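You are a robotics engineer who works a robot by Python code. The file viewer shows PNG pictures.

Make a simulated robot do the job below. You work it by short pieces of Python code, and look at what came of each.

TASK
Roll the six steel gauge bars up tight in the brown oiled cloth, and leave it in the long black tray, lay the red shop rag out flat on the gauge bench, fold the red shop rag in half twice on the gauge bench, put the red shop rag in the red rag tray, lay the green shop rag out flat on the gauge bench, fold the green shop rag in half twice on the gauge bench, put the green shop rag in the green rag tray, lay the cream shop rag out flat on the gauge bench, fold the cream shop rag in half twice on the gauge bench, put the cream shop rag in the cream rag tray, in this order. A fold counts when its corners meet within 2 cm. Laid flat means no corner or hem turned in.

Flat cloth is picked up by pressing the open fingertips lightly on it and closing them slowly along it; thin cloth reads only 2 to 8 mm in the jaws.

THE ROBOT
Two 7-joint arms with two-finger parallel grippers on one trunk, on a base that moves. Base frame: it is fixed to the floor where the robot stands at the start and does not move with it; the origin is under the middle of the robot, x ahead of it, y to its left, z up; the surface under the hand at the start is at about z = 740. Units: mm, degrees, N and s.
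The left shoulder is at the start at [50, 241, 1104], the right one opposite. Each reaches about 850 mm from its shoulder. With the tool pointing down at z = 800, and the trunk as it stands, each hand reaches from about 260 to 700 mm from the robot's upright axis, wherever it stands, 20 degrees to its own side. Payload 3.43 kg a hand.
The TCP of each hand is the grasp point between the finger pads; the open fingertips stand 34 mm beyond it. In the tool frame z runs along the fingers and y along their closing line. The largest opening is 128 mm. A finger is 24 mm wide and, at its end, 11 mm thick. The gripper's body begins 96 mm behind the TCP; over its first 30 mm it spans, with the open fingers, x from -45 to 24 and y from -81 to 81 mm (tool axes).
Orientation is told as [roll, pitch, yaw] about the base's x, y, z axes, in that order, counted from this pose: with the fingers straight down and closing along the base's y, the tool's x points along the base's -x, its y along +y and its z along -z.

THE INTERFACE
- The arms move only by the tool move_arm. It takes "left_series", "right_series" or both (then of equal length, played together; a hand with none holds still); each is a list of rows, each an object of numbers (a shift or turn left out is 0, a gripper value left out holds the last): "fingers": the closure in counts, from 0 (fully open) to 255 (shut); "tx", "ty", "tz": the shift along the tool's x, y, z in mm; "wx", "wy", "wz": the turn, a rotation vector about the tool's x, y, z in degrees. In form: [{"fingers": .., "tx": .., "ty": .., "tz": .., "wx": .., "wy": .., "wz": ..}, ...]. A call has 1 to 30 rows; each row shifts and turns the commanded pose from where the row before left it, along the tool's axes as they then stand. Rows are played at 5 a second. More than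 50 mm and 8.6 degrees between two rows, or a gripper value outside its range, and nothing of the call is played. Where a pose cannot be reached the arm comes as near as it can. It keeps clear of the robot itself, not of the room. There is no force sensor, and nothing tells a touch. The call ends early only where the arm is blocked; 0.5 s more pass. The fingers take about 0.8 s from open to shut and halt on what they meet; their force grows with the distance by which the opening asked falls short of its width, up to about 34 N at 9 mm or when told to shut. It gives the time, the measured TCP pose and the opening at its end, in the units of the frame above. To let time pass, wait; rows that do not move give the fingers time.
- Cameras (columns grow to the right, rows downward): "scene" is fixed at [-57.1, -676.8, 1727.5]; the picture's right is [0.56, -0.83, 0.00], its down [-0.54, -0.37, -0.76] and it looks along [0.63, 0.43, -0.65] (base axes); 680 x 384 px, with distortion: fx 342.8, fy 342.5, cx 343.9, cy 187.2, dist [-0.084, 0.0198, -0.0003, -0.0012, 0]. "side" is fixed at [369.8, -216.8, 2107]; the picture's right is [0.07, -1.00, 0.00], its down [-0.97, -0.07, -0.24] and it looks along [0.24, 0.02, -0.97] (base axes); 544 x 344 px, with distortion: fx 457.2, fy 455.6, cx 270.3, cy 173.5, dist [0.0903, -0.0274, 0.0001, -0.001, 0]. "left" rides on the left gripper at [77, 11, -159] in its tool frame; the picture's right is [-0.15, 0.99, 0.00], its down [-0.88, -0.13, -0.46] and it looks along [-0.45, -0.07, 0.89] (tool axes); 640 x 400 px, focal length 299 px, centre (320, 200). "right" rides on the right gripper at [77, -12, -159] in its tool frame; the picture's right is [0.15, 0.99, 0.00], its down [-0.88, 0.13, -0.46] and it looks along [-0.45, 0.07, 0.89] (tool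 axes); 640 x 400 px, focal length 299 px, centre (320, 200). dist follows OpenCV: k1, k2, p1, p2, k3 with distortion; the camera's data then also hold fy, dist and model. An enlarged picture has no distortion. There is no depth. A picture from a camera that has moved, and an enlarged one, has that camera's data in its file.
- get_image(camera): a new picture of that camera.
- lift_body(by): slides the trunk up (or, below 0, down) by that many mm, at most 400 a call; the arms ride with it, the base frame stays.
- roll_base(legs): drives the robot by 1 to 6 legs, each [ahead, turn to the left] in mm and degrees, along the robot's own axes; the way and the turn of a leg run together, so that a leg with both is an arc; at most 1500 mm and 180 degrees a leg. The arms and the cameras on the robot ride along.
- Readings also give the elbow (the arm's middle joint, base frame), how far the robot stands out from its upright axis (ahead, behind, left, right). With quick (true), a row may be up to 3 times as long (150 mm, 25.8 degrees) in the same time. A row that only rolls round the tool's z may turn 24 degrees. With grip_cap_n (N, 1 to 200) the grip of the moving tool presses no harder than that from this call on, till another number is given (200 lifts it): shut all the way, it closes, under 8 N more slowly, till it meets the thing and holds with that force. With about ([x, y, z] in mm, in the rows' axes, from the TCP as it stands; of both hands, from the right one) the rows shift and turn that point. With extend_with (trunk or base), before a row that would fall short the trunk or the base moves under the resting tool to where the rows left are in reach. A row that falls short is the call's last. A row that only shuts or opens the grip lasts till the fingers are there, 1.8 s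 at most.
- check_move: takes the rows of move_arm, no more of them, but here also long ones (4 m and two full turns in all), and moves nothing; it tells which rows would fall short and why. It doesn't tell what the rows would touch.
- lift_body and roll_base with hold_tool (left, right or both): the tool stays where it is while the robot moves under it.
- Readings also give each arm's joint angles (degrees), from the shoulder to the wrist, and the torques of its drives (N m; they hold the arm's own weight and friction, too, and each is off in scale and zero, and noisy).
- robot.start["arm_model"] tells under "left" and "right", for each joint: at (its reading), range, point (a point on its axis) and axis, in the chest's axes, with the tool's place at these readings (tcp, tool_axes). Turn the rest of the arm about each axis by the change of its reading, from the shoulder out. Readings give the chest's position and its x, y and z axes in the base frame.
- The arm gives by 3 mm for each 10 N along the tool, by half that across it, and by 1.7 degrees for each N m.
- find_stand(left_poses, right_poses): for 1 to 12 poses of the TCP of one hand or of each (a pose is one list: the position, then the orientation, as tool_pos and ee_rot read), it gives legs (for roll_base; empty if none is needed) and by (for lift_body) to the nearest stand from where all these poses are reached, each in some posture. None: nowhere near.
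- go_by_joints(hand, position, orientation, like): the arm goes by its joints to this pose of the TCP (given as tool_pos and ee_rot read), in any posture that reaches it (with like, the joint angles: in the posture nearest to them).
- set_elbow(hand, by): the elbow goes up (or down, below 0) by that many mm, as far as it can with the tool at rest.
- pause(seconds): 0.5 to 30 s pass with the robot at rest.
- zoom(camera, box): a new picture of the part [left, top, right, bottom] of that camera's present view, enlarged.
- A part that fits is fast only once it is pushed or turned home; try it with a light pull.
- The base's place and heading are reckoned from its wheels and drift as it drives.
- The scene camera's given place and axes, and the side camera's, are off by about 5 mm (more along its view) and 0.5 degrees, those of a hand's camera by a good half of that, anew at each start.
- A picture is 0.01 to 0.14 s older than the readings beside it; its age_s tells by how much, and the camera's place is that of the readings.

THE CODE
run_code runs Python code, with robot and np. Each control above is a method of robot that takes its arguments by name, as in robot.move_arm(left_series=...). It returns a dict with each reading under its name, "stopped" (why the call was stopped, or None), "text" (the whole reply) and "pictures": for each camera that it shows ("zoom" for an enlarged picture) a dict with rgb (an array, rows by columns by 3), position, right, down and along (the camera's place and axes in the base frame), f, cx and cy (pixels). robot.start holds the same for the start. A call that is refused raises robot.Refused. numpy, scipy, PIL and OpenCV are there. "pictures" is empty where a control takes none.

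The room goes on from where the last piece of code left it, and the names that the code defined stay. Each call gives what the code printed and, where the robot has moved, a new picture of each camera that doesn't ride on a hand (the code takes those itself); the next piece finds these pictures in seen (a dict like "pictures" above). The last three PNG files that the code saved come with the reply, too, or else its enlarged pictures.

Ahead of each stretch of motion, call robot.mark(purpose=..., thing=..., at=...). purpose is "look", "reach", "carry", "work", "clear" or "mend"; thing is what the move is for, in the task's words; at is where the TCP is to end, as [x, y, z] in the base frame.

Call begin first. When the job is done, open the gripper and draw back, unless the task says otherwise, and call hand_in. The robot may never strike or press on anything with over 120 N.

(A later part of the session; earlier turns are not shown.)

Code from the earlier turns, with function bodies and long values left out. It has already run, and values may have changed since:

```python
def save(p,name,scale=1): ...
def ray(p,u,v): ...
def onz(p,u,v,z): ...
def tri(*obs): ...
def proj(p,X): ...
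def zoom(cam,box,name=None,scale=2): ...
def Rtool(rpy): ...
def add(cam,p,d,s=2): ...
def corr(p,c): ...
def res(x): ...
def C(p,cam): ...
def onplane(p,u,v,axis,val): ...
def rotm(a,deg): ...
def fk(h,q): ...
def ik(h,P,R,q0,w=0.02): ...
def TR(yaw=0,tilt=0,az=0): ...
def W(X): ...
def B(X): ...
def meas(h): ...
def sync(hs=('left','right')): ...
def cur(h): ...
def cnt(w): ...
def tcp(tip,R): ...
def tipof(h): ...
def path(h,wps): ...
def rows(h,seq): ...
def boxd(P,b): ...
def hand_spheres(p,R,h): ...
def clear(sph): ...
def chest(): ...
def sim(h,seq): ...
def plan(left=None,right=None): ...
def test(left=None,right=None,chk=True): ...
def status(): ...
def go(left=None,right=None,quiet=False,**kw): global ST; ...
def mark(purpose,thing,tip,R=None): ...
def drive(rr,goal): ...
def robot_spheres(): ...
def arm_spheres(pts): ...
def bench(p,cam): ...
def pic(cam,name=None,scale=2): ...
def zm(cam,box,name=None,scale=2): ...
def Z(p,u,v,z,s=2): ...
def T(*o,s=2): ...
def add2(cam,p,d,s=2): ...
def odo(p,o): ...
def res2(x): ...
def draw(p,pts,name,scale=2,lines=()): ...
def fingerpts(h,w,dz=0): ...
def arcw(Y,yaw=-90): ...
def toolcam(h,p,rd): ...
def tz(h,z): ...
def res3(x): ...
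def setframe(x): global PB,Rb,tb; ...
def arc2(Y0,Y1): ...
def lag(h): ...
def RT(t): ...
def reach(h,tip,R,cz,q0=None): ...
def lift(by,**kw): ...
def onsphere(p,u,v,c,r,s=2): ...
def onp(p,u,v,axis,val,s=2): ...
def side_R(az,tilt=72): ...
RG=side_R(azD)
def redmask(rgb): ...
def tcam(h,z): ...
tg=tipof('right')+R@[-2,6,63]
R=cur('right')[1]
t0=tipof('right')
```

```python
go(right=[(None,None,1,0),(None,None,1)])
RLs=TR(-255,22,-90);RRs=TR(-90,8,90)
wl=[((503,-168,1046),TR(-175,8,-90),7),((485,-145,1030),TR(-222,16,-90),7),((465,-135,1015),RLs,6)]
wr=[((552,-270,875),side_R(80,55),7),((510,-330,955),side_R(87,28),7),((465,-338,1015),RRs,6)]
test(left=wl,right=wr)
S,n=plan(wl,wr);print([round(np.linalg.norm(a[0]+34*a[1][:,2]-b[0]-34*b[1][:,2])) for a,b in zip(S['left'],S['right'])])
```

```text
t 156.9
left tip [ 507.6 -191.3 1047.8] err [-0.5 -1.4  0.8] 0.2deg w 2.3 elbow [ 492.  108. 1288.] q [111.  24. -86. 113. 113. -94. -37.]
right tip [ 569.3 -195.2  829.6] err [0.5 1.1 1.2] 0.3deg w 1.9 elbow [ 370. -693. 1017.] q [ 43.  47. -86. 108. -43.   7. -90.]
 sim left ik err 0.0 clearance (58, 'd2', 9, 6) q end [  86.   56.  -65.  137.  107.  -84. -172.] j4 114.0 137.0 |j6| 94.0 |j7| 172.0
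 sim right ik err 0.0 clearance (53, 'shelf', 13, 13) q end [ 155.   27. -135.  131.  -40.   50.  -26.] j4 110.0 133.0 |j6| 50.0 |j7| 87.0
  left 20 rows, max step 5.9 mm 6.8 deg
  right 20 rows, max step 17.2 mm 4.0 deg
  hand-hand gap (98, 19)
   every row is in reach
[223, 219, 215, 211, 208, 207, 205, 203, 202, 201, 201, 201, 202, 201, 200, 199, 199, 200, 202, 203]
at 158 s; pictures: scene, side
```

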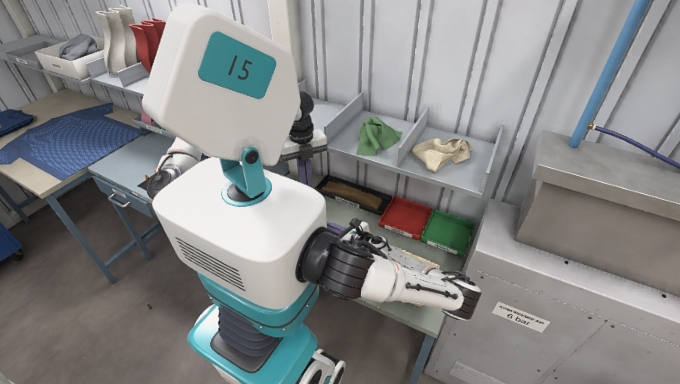

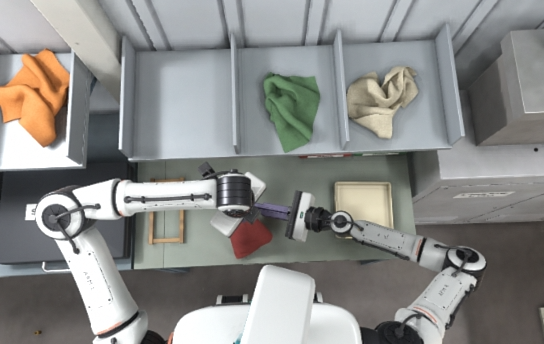

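```python
RLs=TR(-243,16,-90);RRs=TR(-90,14,90)
wl=[((503,-168,1046),TR(-172,6,-90),7),((485,-145,1030),TR(-215,12,-90),7),((462,-135,1010),RLs,6)]
wr=[((552,-270,875),side_R(80,56),7),((510,-330,955),side_R(87,32),7),((462,-340,1010),RRs,6)]
test(left=wl,right=wr)
mark('work','red shop rag',(462,-340,1010))
go(left=wl,right=wr)
R27=pic('right','a.png');L27=pic('left','b.png');q2=zm('side',[205,195,325,275],'c.png')
```

```text
sim left ik err 0.0 clearance (57, 'd2', 9, 6) q end [  90.   51.  -69.  136.  106.  -88. -155.] j4 114.0 136.0 |j6| 94.0 |j7| 155.0
 sim right ik err 0.0 clearance (55, 'shelf', 13, 13) q end [ 155.   33. -138.  135.  -41.   46.  -29.] j4 110.0 135.0 |j6| 46.0 |j7| 87.0
  left 20 rows, max step 6.8 mm 6.3 deg
  right 20 rows, max step 17.2 mm 3.6 deg
  hand-hand gap (106, 19)
   every row is in reach
t 162.2
left tip [ 462.4 -135.5 1012.5] err [ 0.3 -0.5  2.5] 0.2deg w 2.3 elbow [ 434.  228. 1189.] q [  90.   50.  -68.  136.  107.  -89. -154.]
right tip [ 461.  -338.9 1010. ] err [-1.1  1.  -0. ] 0.4deg w 1.9 elbow [ 374. -680. 1360.] q [ 141.   43. -122.  135.  -56.   58.  -15.]
at 162 s; pictures: scene, side, a.png, b.png, c.png
```

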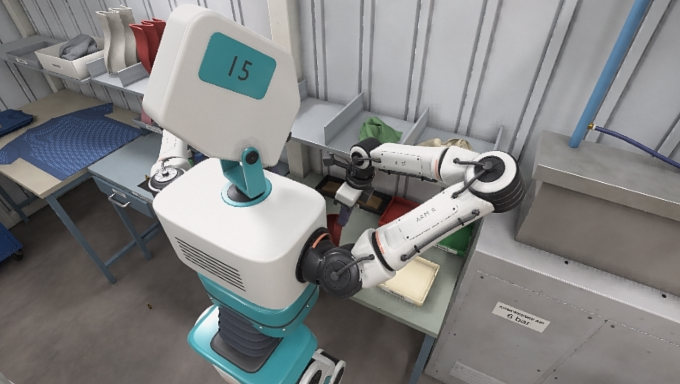

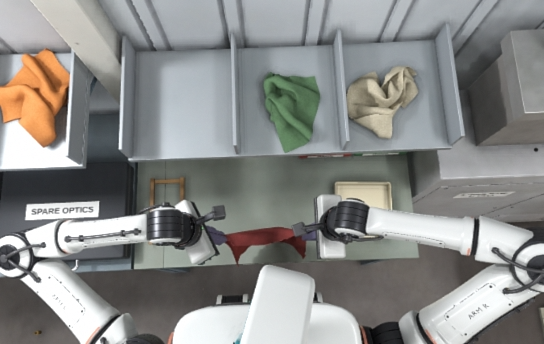

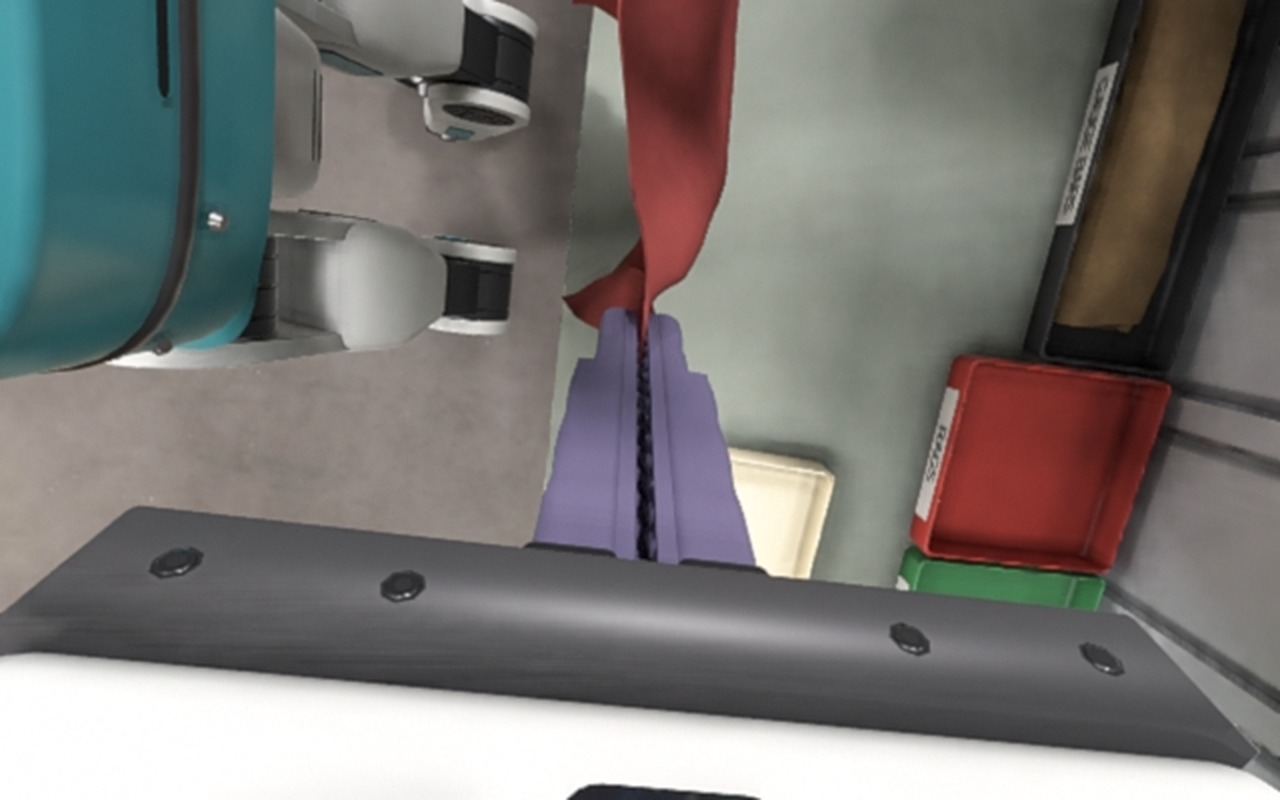

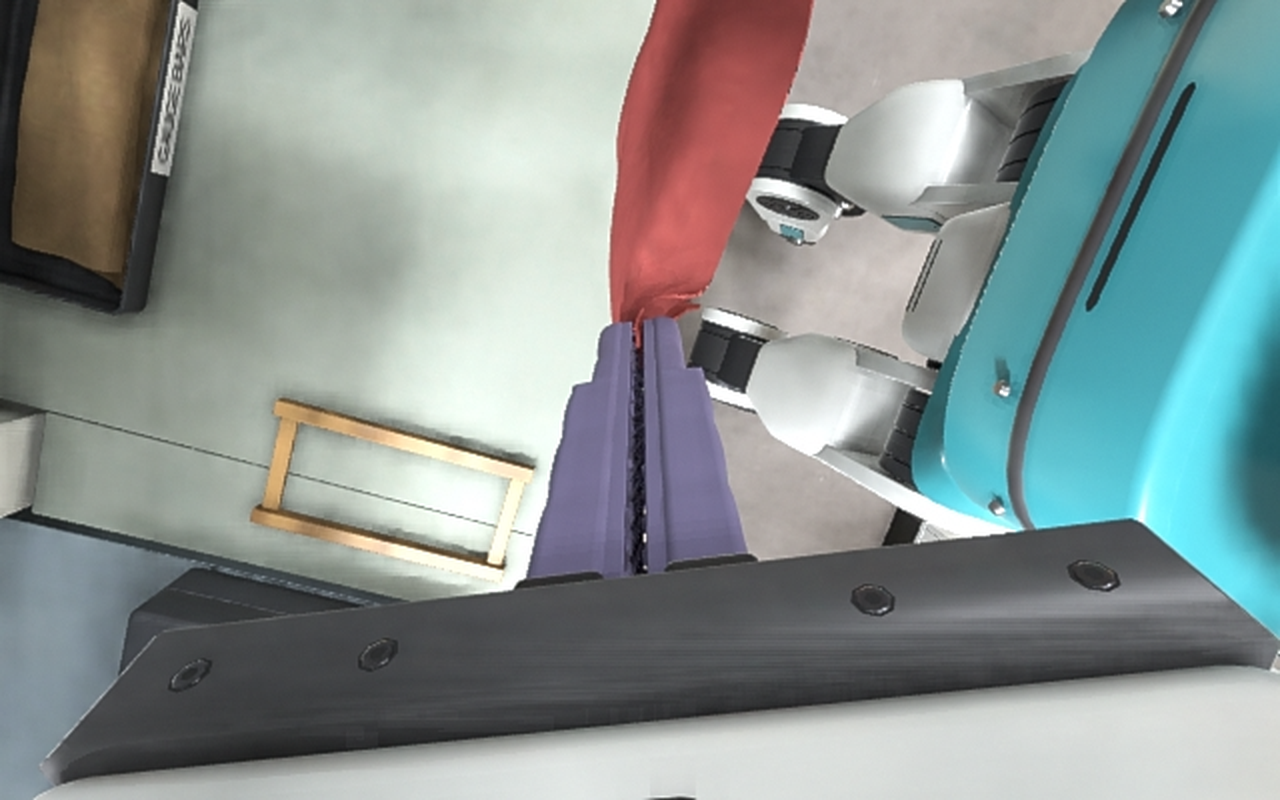

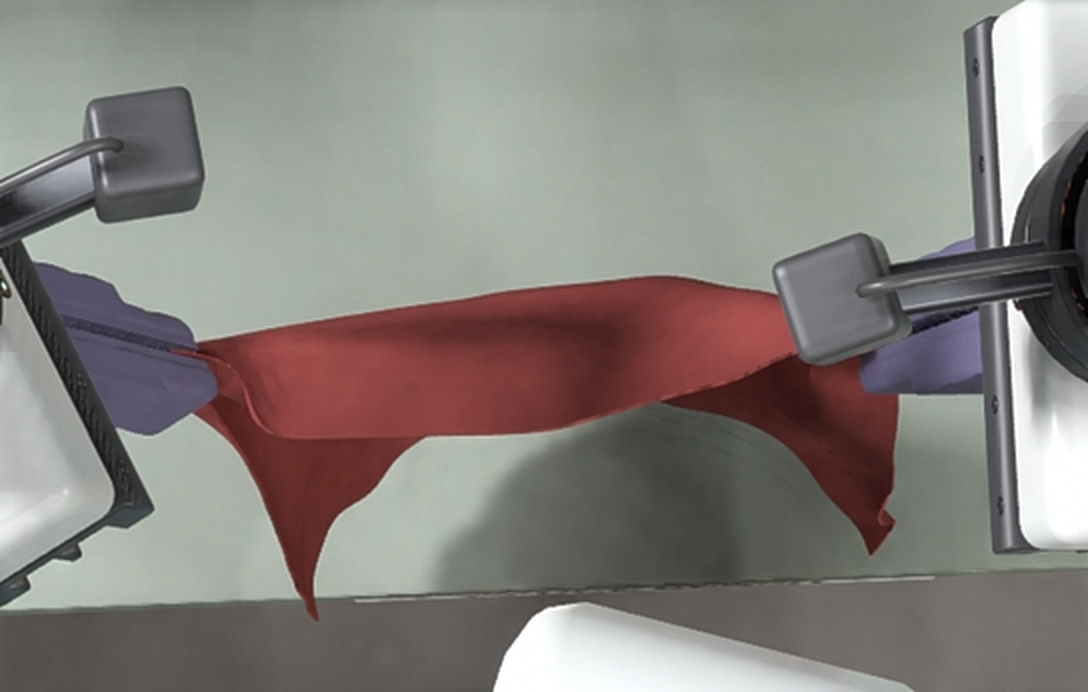

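```python
def fw(t,R): return rotm([0,-1,0],t)@R
YL,YR=-125.,-346.
def lay(Y,R,zend,Rend=None):
    Rend=R if Rend is None else Rend
    return [((418,Y,965),fw(-10,R),4),((398,Y,915),fw(-14,R),4),((450,Y,888),fw(-6,R),4),((555,Y,830),fw(10,Rend),5),((635,Y,778),fw(20,Rend),5),((668,Y,zend),fw(22,Rend),4)]
wl=lay(YL,TR(-243,14,-90),752,TR(-238,8,-90));wr=lay(YR,TR(-90,14,90),751,TR(-90,14,90))
test(left=wl,right=wr)
```

```text
sim left ik err 0.0 clearance (72, 'shelf', 8, 19) q end [  65.   39.  -93.  106.   46.  -63. -163.] j4 106.0 140.0 |j6| 89.0 |j7| 163.0
 sim right ik err 0.0 clearance (52, 'shelf', 25, 25) q end [  98.   27. -138.  105. -129.   31.   11.] j4 105.0 139.0 |j6| 58.0 |j7| 16.0
  left 26 rows, max step 24.4 mm 3.4 deg
  right 26 rows, max step 24.5 mm 3.2 deg
  hand-hand gap (98, 16)
   every row is in reach
at 162 s; pictures: scene, side
```

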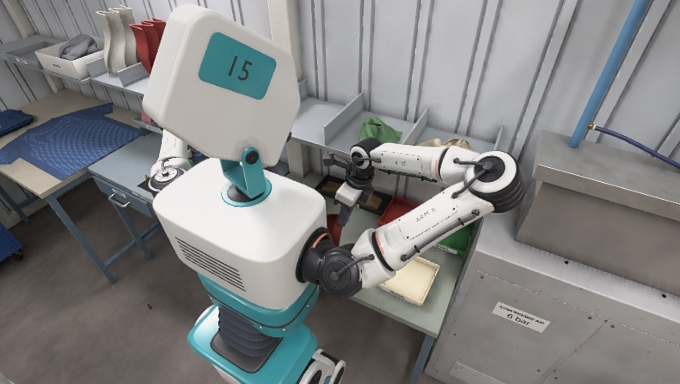

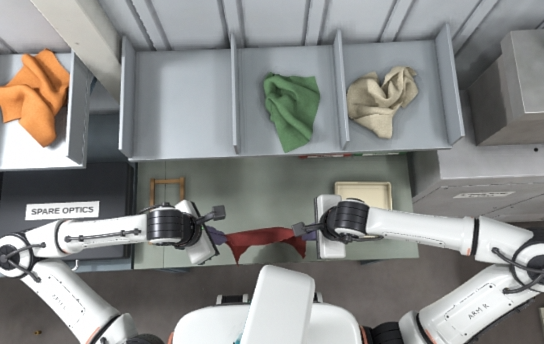

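```python
def lay(Y,R,zend,Rend=None):
    Rend=R if Rend is None else Rend
    return [((398,Y,985),fw(-14,R),5),((386,Y,922),fw(-18,R),4),((450,Y,888),fw(-7,R),4),((555,Y,830),fw(10,Rend),5),((635,Y,778),fw(20,Rend),5),((668,Y,zend),fw(22,Rend),4)]
wl=lay(YL,TR(-243,14,-90),752,TR(-238,8,-90));wr=lay(YR,TR(-90,14,90),751,TR(-90,14,90))
test(left=wl,right=wr)
mark('work','red shop rag',(668,YR,751))
go(left=wl,right=wr)
R27=pic('right','a.png');L27=pic('left','b.png');q2=zm('side',[195,150,335,265],'c.png')
```

```text
sim left ik err 0.0 clearance (72, 'shelf', 8, 20) q end [  65.   39.  -93.  106.   46.  -63. -163.] j4 106.0 140.0 |j6| 89.0 |j7| 163.0
 sim right ik err 0.0 clearance (52, 'shelf', 25, 26) q end [  98.   27. -138.  105. -129.   31.   11.] j4 105.0 138.0 |j6| 59.0 |j7| 18.0
  left 27 rows, max step 23.7 mm 3.6 deg
  right 27 rows, max step 23.8 mm 3.4 deg
  hand-hand gap (98, 17)
   every row is in reach
t 168.2
left tip [ 666.  -124.1  754.4] err [-2.   0.9  2.4] 0.3deg w 2.3 elbow [ 451.  181. 1073.] q [  65.   39.  -93.  106.   46.  -63. -163.]
right tip [ 668.1 -344.5  752.3] err [0.2 1.5 1.4] 0.2deg w 1.9 elbow [ 484. -640. 1167.] q [  89.   34. -125.  104. -128.   39.   -0.]
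at 168 s; pictures: scene, side, a.png, b.png, c.png
```

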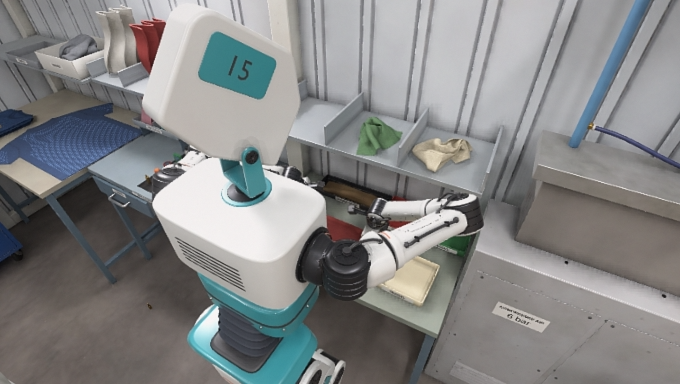

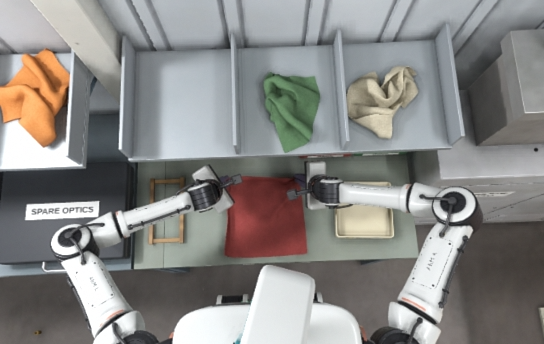

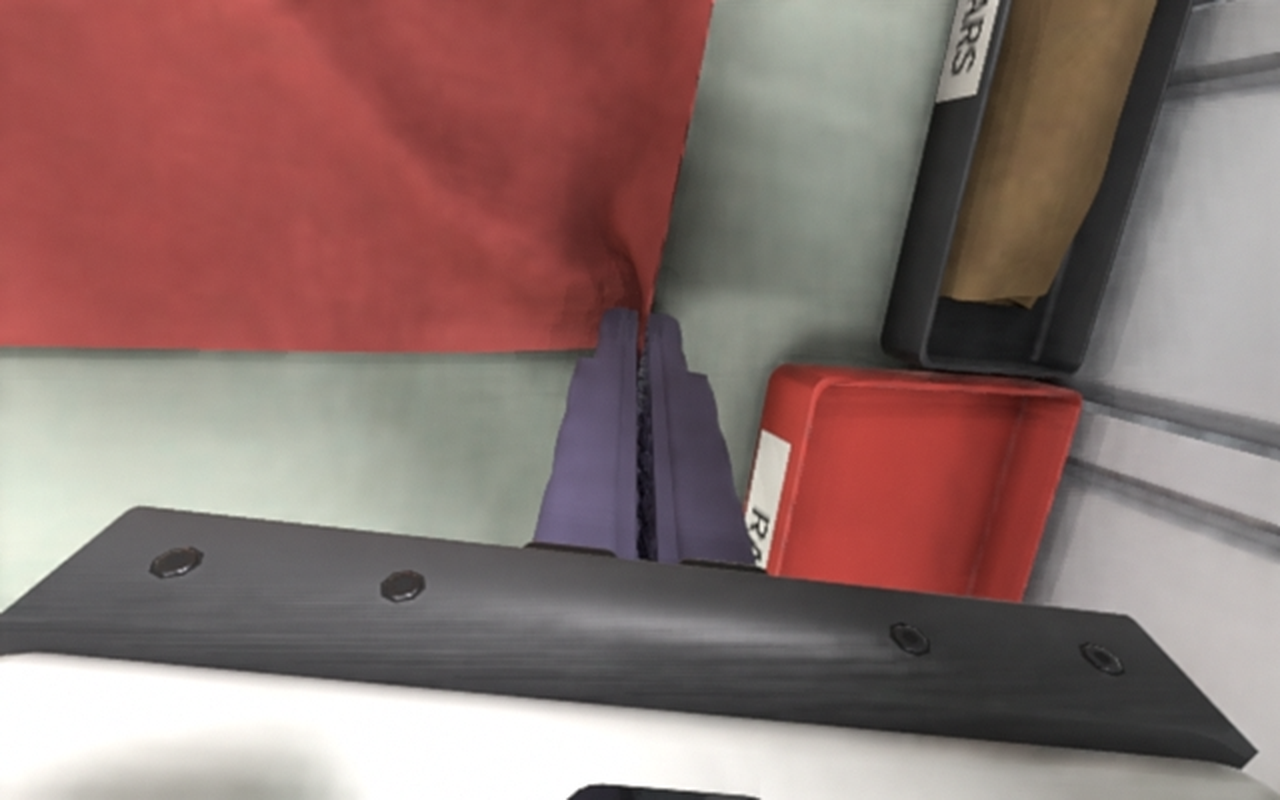

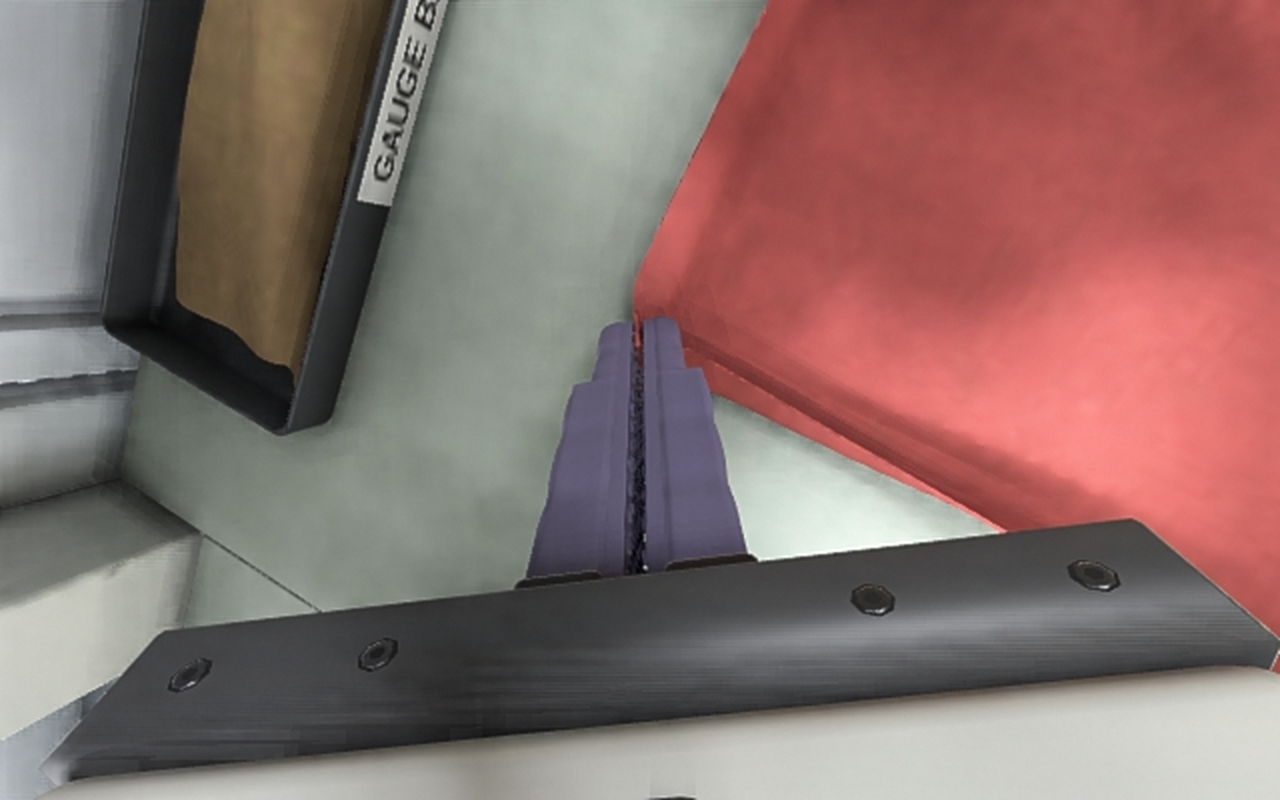

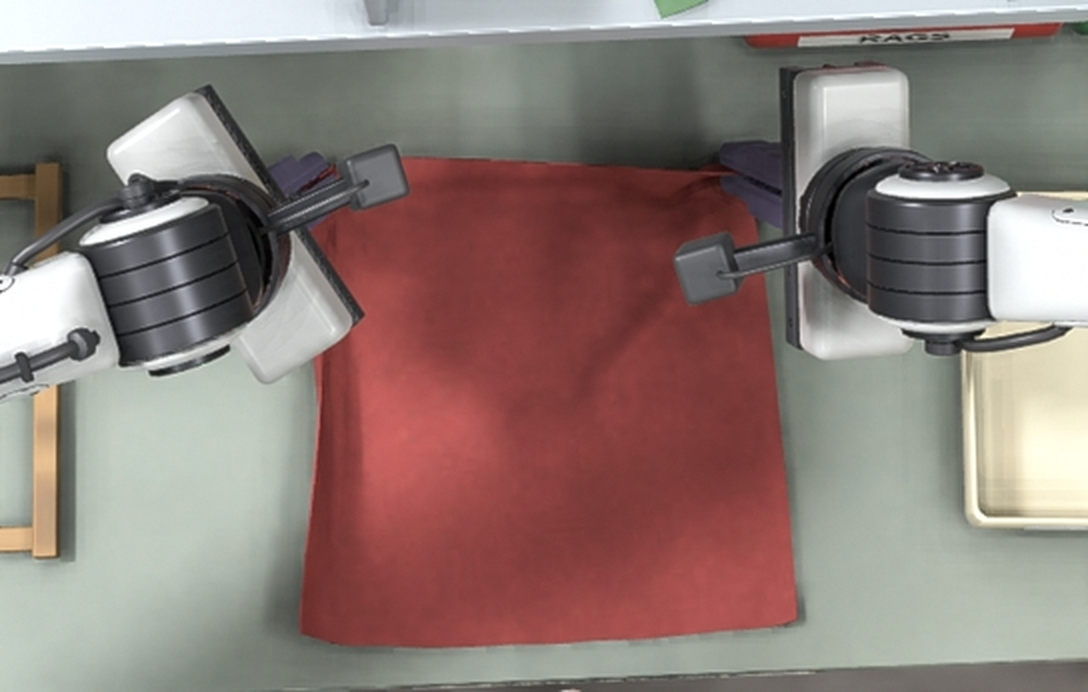

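```python
go(left=[((678,YL,749),None,2)],right=[((678,YR,749),None,2)],quiet=True)
mark('clear','red shop rag',(700,YL+35,760))
go(left=[(None,None,1,26),(None,None,1)],quiet=True)
L27=pic('left','a.png')
go(left=[((694,YL+24,750),None,3),((700,YL+36,765),None,2)],right=[(None,None,3),((680,YR,749),None,1,26),((682,YR,749),None,1)],quiet=True)
go(right=[((700,YR-6,752),None,2),((704,YR-14,768),None,2)])
R27=pic('right','b.png');q2=zm('side',[195,150,335,265],'c.png')
```

```text
t 173.0
left tip [700.9 -90.2 766.7] err [ 0.9 -1.1  1.7] 0.2deg w 26.1 elbow [ 448.  195. 1090.] q [  67.   43.  -92.  101.   53.  -60. -172.]
right tip [ 704.4 -358.4  769.3] err [0.4 1.7 1.4] 0.2deg w 26.0 elbow [ 479. -644. 1172.] q [  90.   34. -122.   98. -117.   38.  -13.]
at 173 s; pictures: scene, side, a.png, b.png, c.png
```

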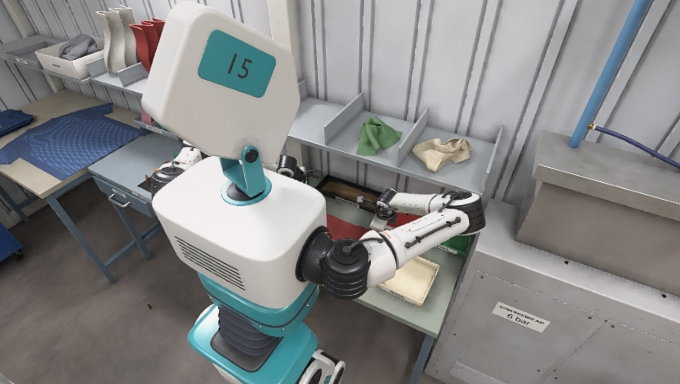

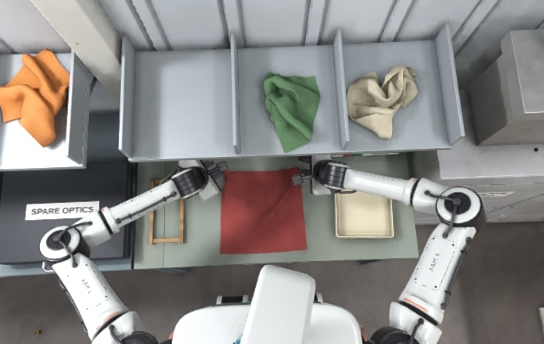

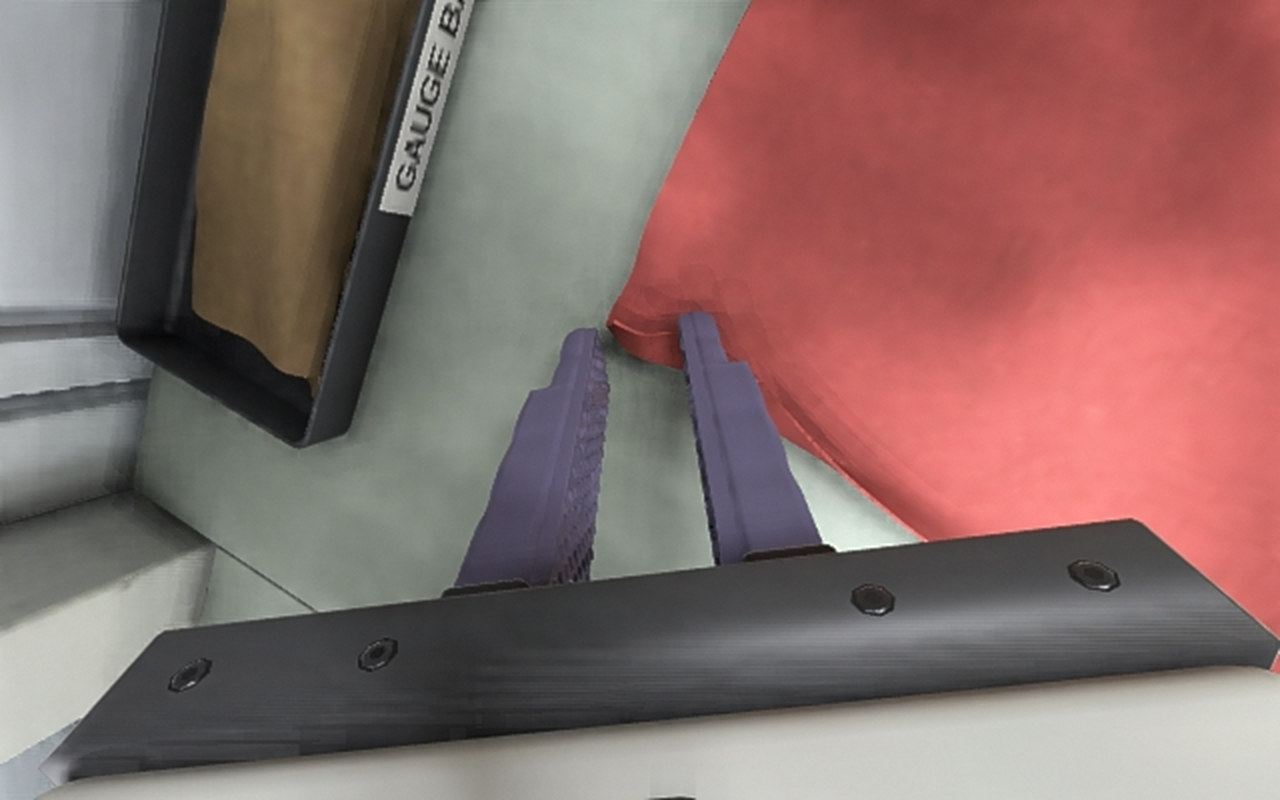

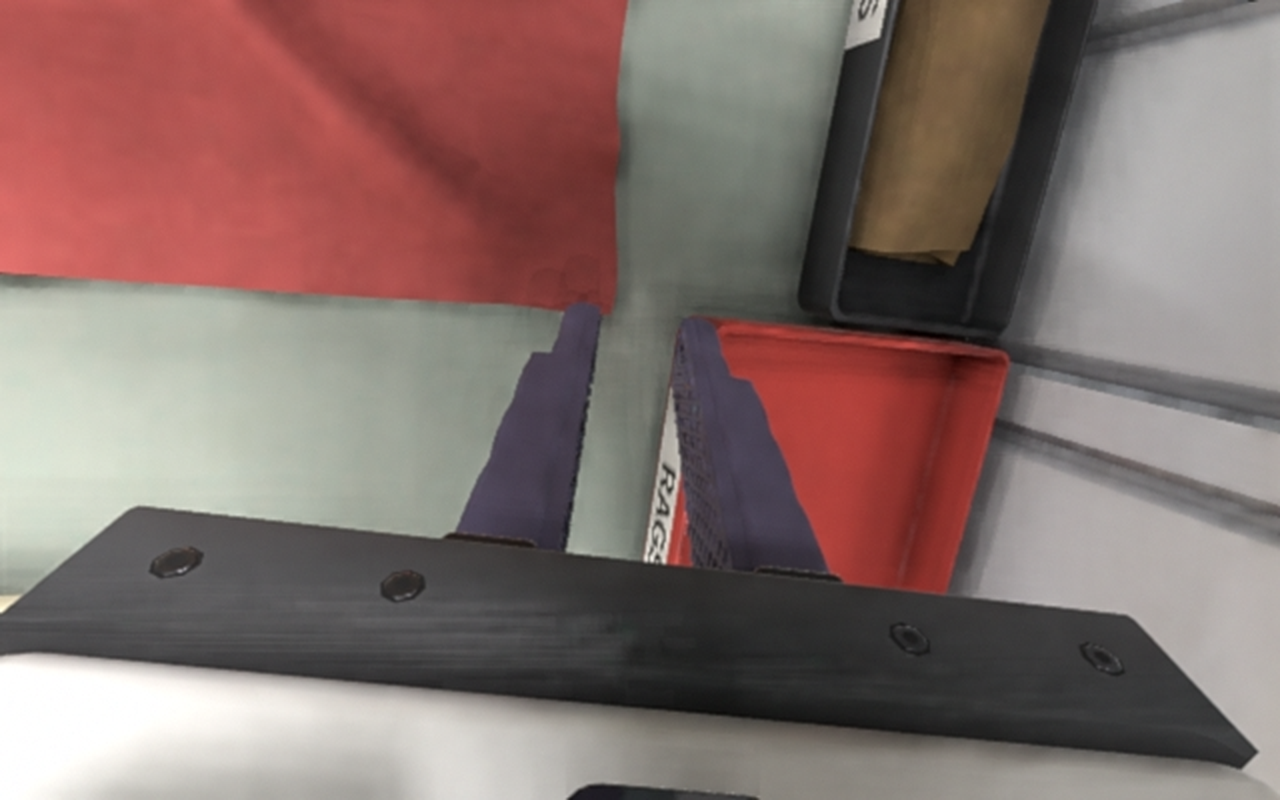

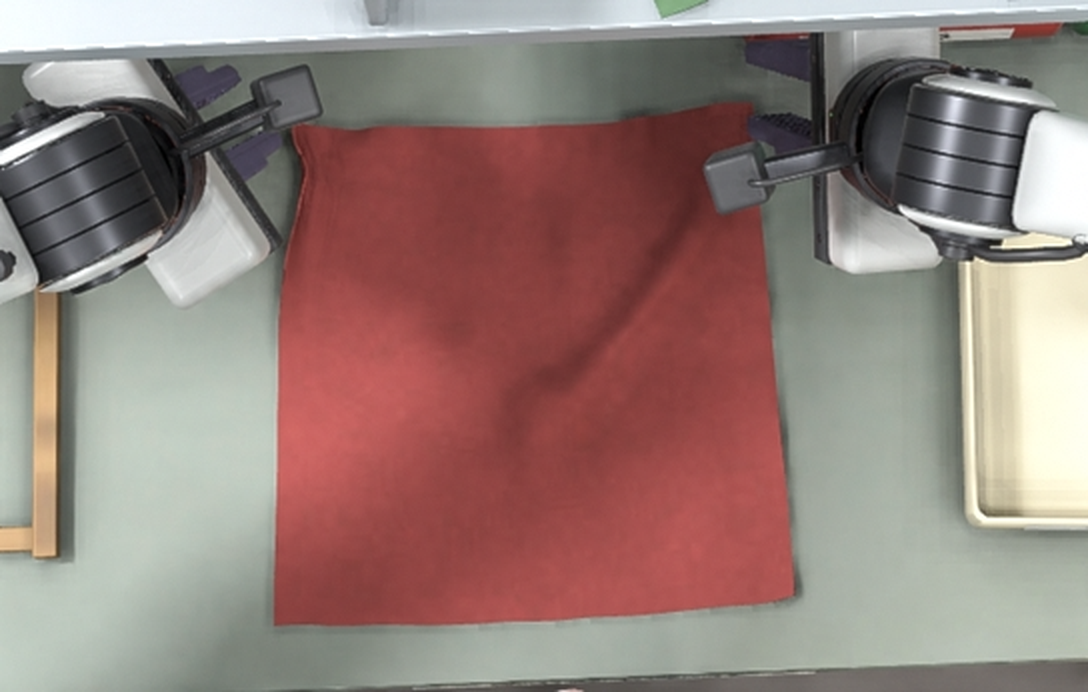

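```python
q1=zm('left',[290,80,480,220],'a.png');q3=zm('side',[210,163,245,205],'b.png');qs=zm('scene',[315,195,385,245],'c.png')
print([Z(q2,u,v,742) for u,v in[(275,625),(795,598),(750,103),(295,126),(303,170),(283,280)]])
```

```text
[array([ 445.7, -102.8,  742. ]), array([ 449.4, -361.1,  742. ]), array([ 704.3, -352. ,  742. ]), array([ 700.9, -115.6,  742. ]), array([ 677.3, -119.5,  742. ]), array([ 619.8, -108.6,  742. ])]
at 173 s; pictures: a.png, b.png, c.png
```

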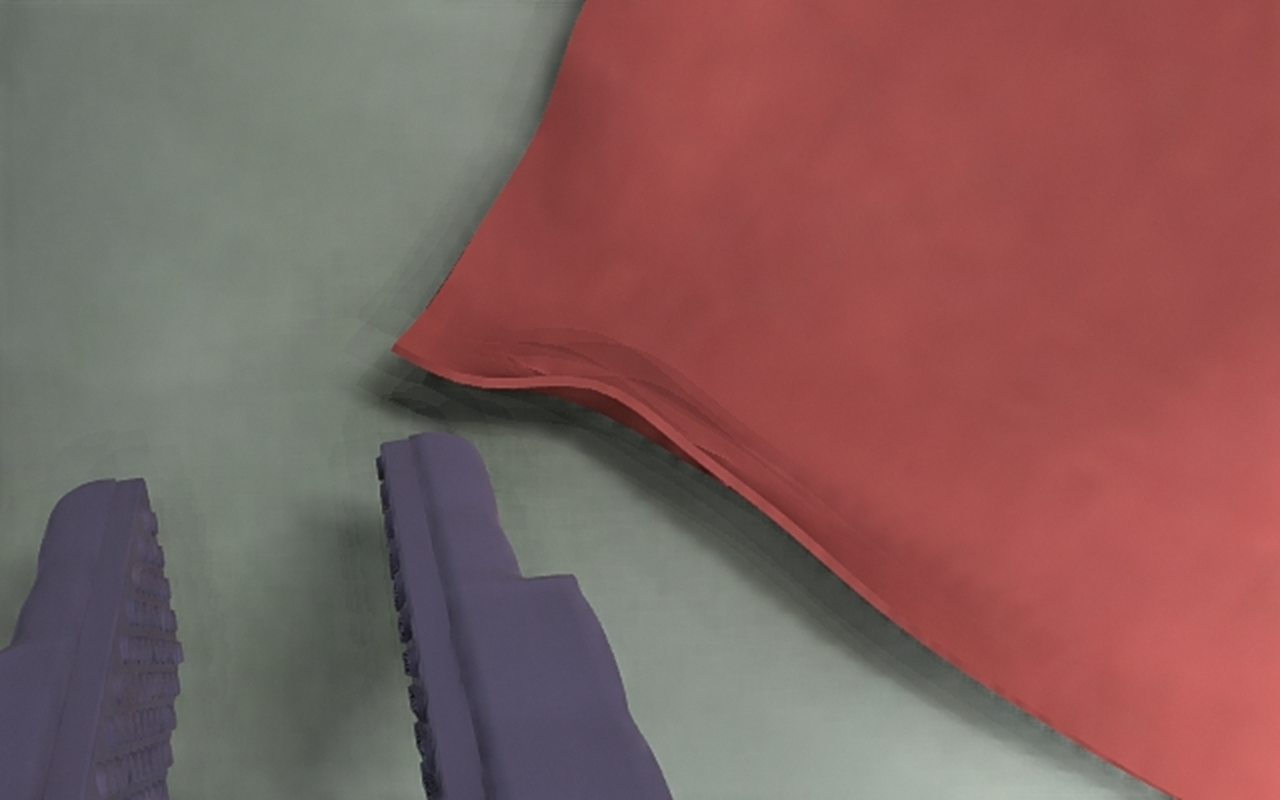

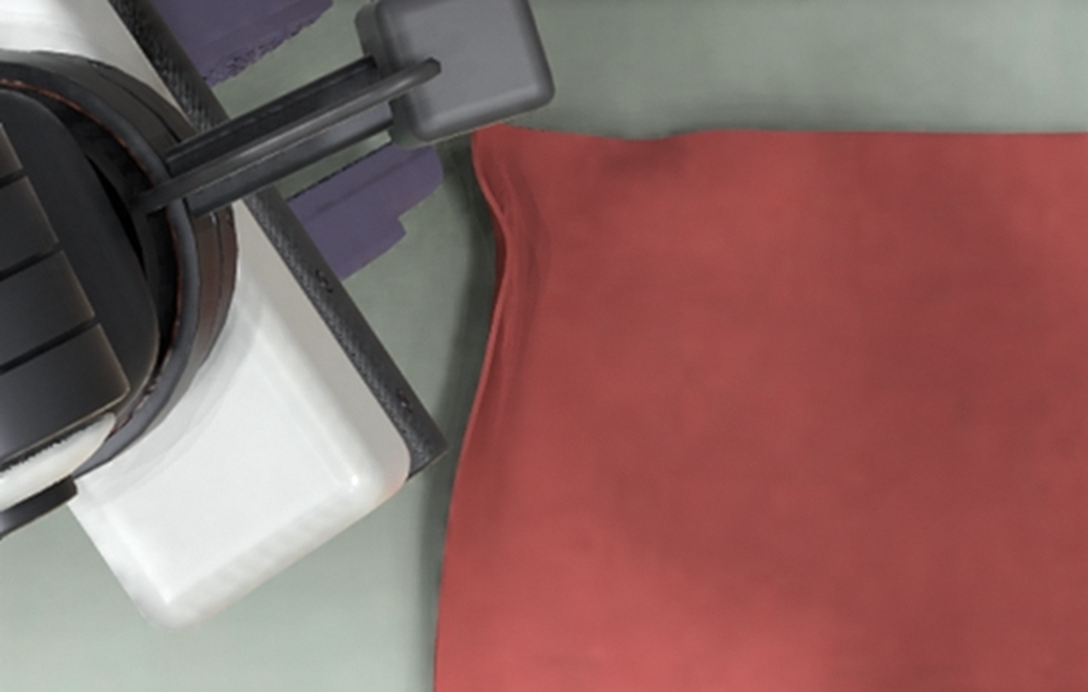

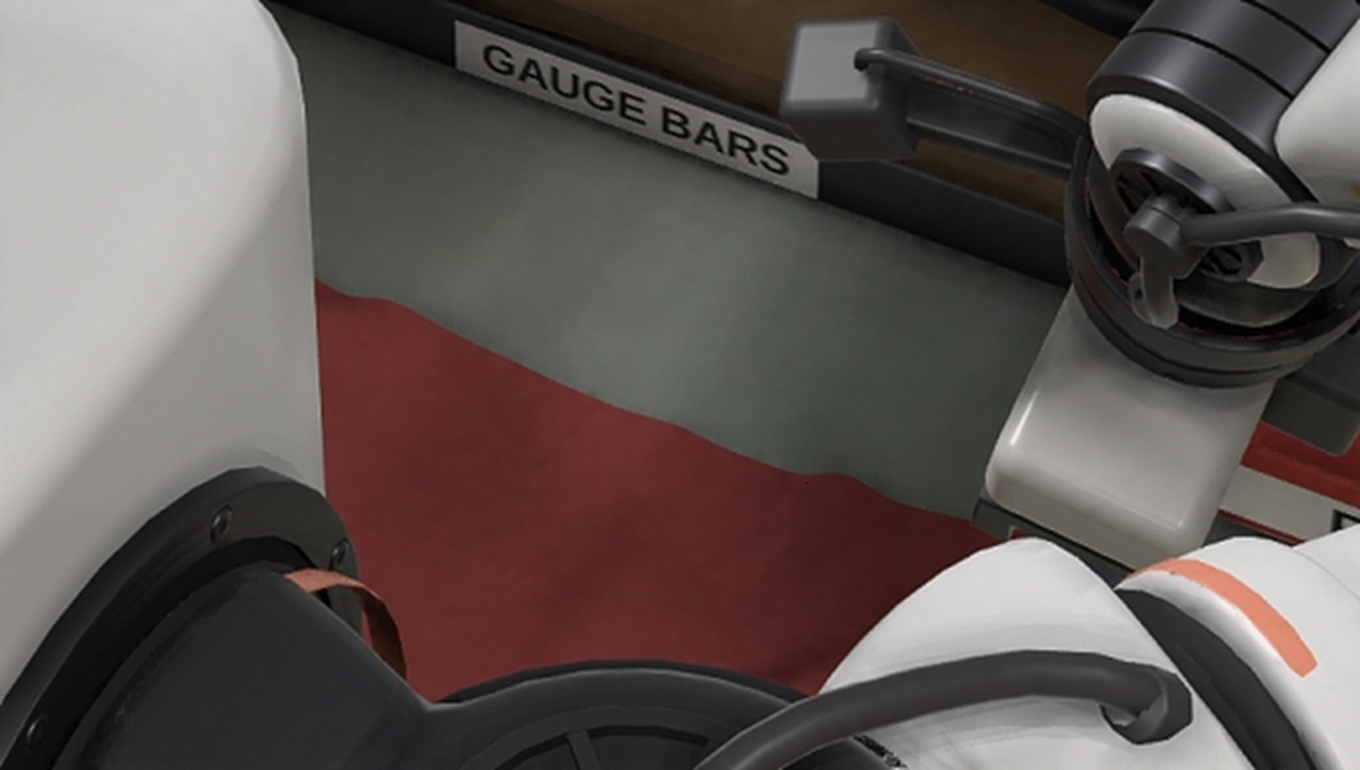

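```python
Rp=TR(-90,3,0)
wl=[((680,-112,770),fw(12,TR(-165)),9,14),((668,-123,762),Rp,9),((668,-117,751),Rp,2),((668,-109,740.5),Rp,2),(None,None,2),((666,-110,764),Rp,3)]
RF=TR(-90,3,0)
wr=[((600,-345,785),fw(14,TR(-90,8,90)),7,30),((470,-330,768),RF,9),((460,-328,760),RF,3)]
test(left=wl,right=wr)
```

```text
sim left ik err 0.0 clearance (27, 'shelf', 29, 12) q end [ 53.  26. -65.  87.  55. -93. -37.] j4 84.0 101.0 |j6| 93.0 |j7| 163.0
 sim right ik err 0.0 clearance (37, 'shelf', 26, 0) q end [  89.   23. -123.  125. -115.   65.   19.] j4 100.0 125.0 |j6| 65.0 |j7| 19.0
  left 27 rows, max step 10.8 mm 8.4 deg
  right 27 rows, max step 17.2 mm 1.5 deg
  hand-hand gap (131, 5)
   every row is in reach
at 173 s; pictures: scene, side
```

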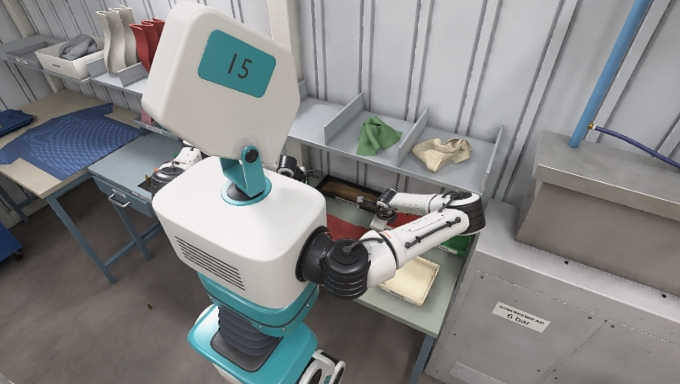

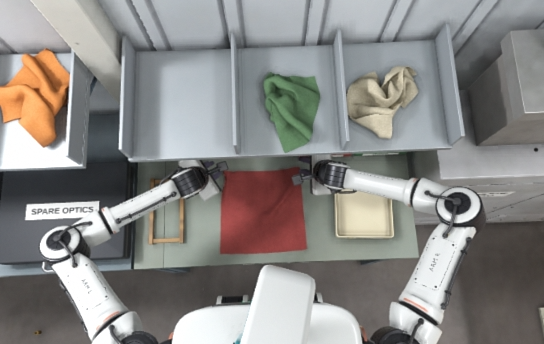

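```python
print(wl); print(wr)
mark('work','red shop rag',(668,-109,740.5))
go(left=wl,right=wr)
status()
p=zm('side',[195,150,335,265],'a.png')
pl=pic('left','b.png'); pr=pic('right','c.png')
```

```text
[((680, -112, 770), array([[ 0.9,  0.3,  0.2],
       [ 0.3, -1. ,  0. ],
       [ 0.2,  0.1, -1. ]]), 9, 14), ((668, -123, 762), array([[-0. ,  1. ,  0.1],
       [ 1. ,  0. ,  0. ],
       [-0. ,  0.1, -1. ]]), 9), ((668, -117, 751), array([[-0. ,  1. ,  0.1],
       [ 1. ,  0. ,  0. ],
       [-0. ,  0.1, -1. ]]), 2), ((668, -109, 740.5), array([[-0. ,  1. ,  0.1],
       [ 1. ,  0. ,  0. ],
       [-0. ,  0.1, -1. ]]), 2), (None, None, 2), ((666, -110, 764), array([[-0. ,  1. ,  0.1],
       [ 1. ,  0. ,  0. ],
       [-0. ,  0.1, -1. ]]), 3)]
[((600, -345, 785), array([[-0. ,  1. ,  0.2],
       [ 1. ,  0. ,  0.1],
       [ 0.1,  0.2, -1. ]]), 7, 30), ((470, -330, 768), array([[-0. ,  1. ,  0.1],
       [ 1. ,  0. ,  0. ],
       [-0. ,  0.1, -1. ]]), 9), ((460, -328, 760), array([[-0. ,  1. ,  0.1],
       [ 1. ,  0. ,  0. ],
       [-0. ,  0.1, -1. ]]), 3)]
t 178.9
left tip [ 667.2 -110.   766.3] err [1.2 0.1 2.3] 0.1deg w 14.1 elbow [ 458.  119. 1021.] q [ 54.  26. -65.  87.  56. -93. -37.]
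right tip [ 459.7 -326.5  761.4] err [-0.2  1.4  1.4] 0.3deg w 29.9 elbow [ 508. -587. 1170.] q [  90.   23. -123.  125. -114.   65.   19.]
left tip [ 667.2 -110.   766.3] err [1.2 0.1 2.3] 0.1deg w 14.1 elbow [ 458.  119. 1021.] q [ 54.  26. -65.  87.  56. -93. -37.]
right tip [ 459.7 -326.5  761.4] err [-0.2  1.4  1.4] 0.3deg w 29.9 elbow [ 508. -587. 1170.] q [  90.   23. -123.  125. -114.   65.   19.]
at 179 s; pictures: scene, side, a.png, b.png, c.png
```

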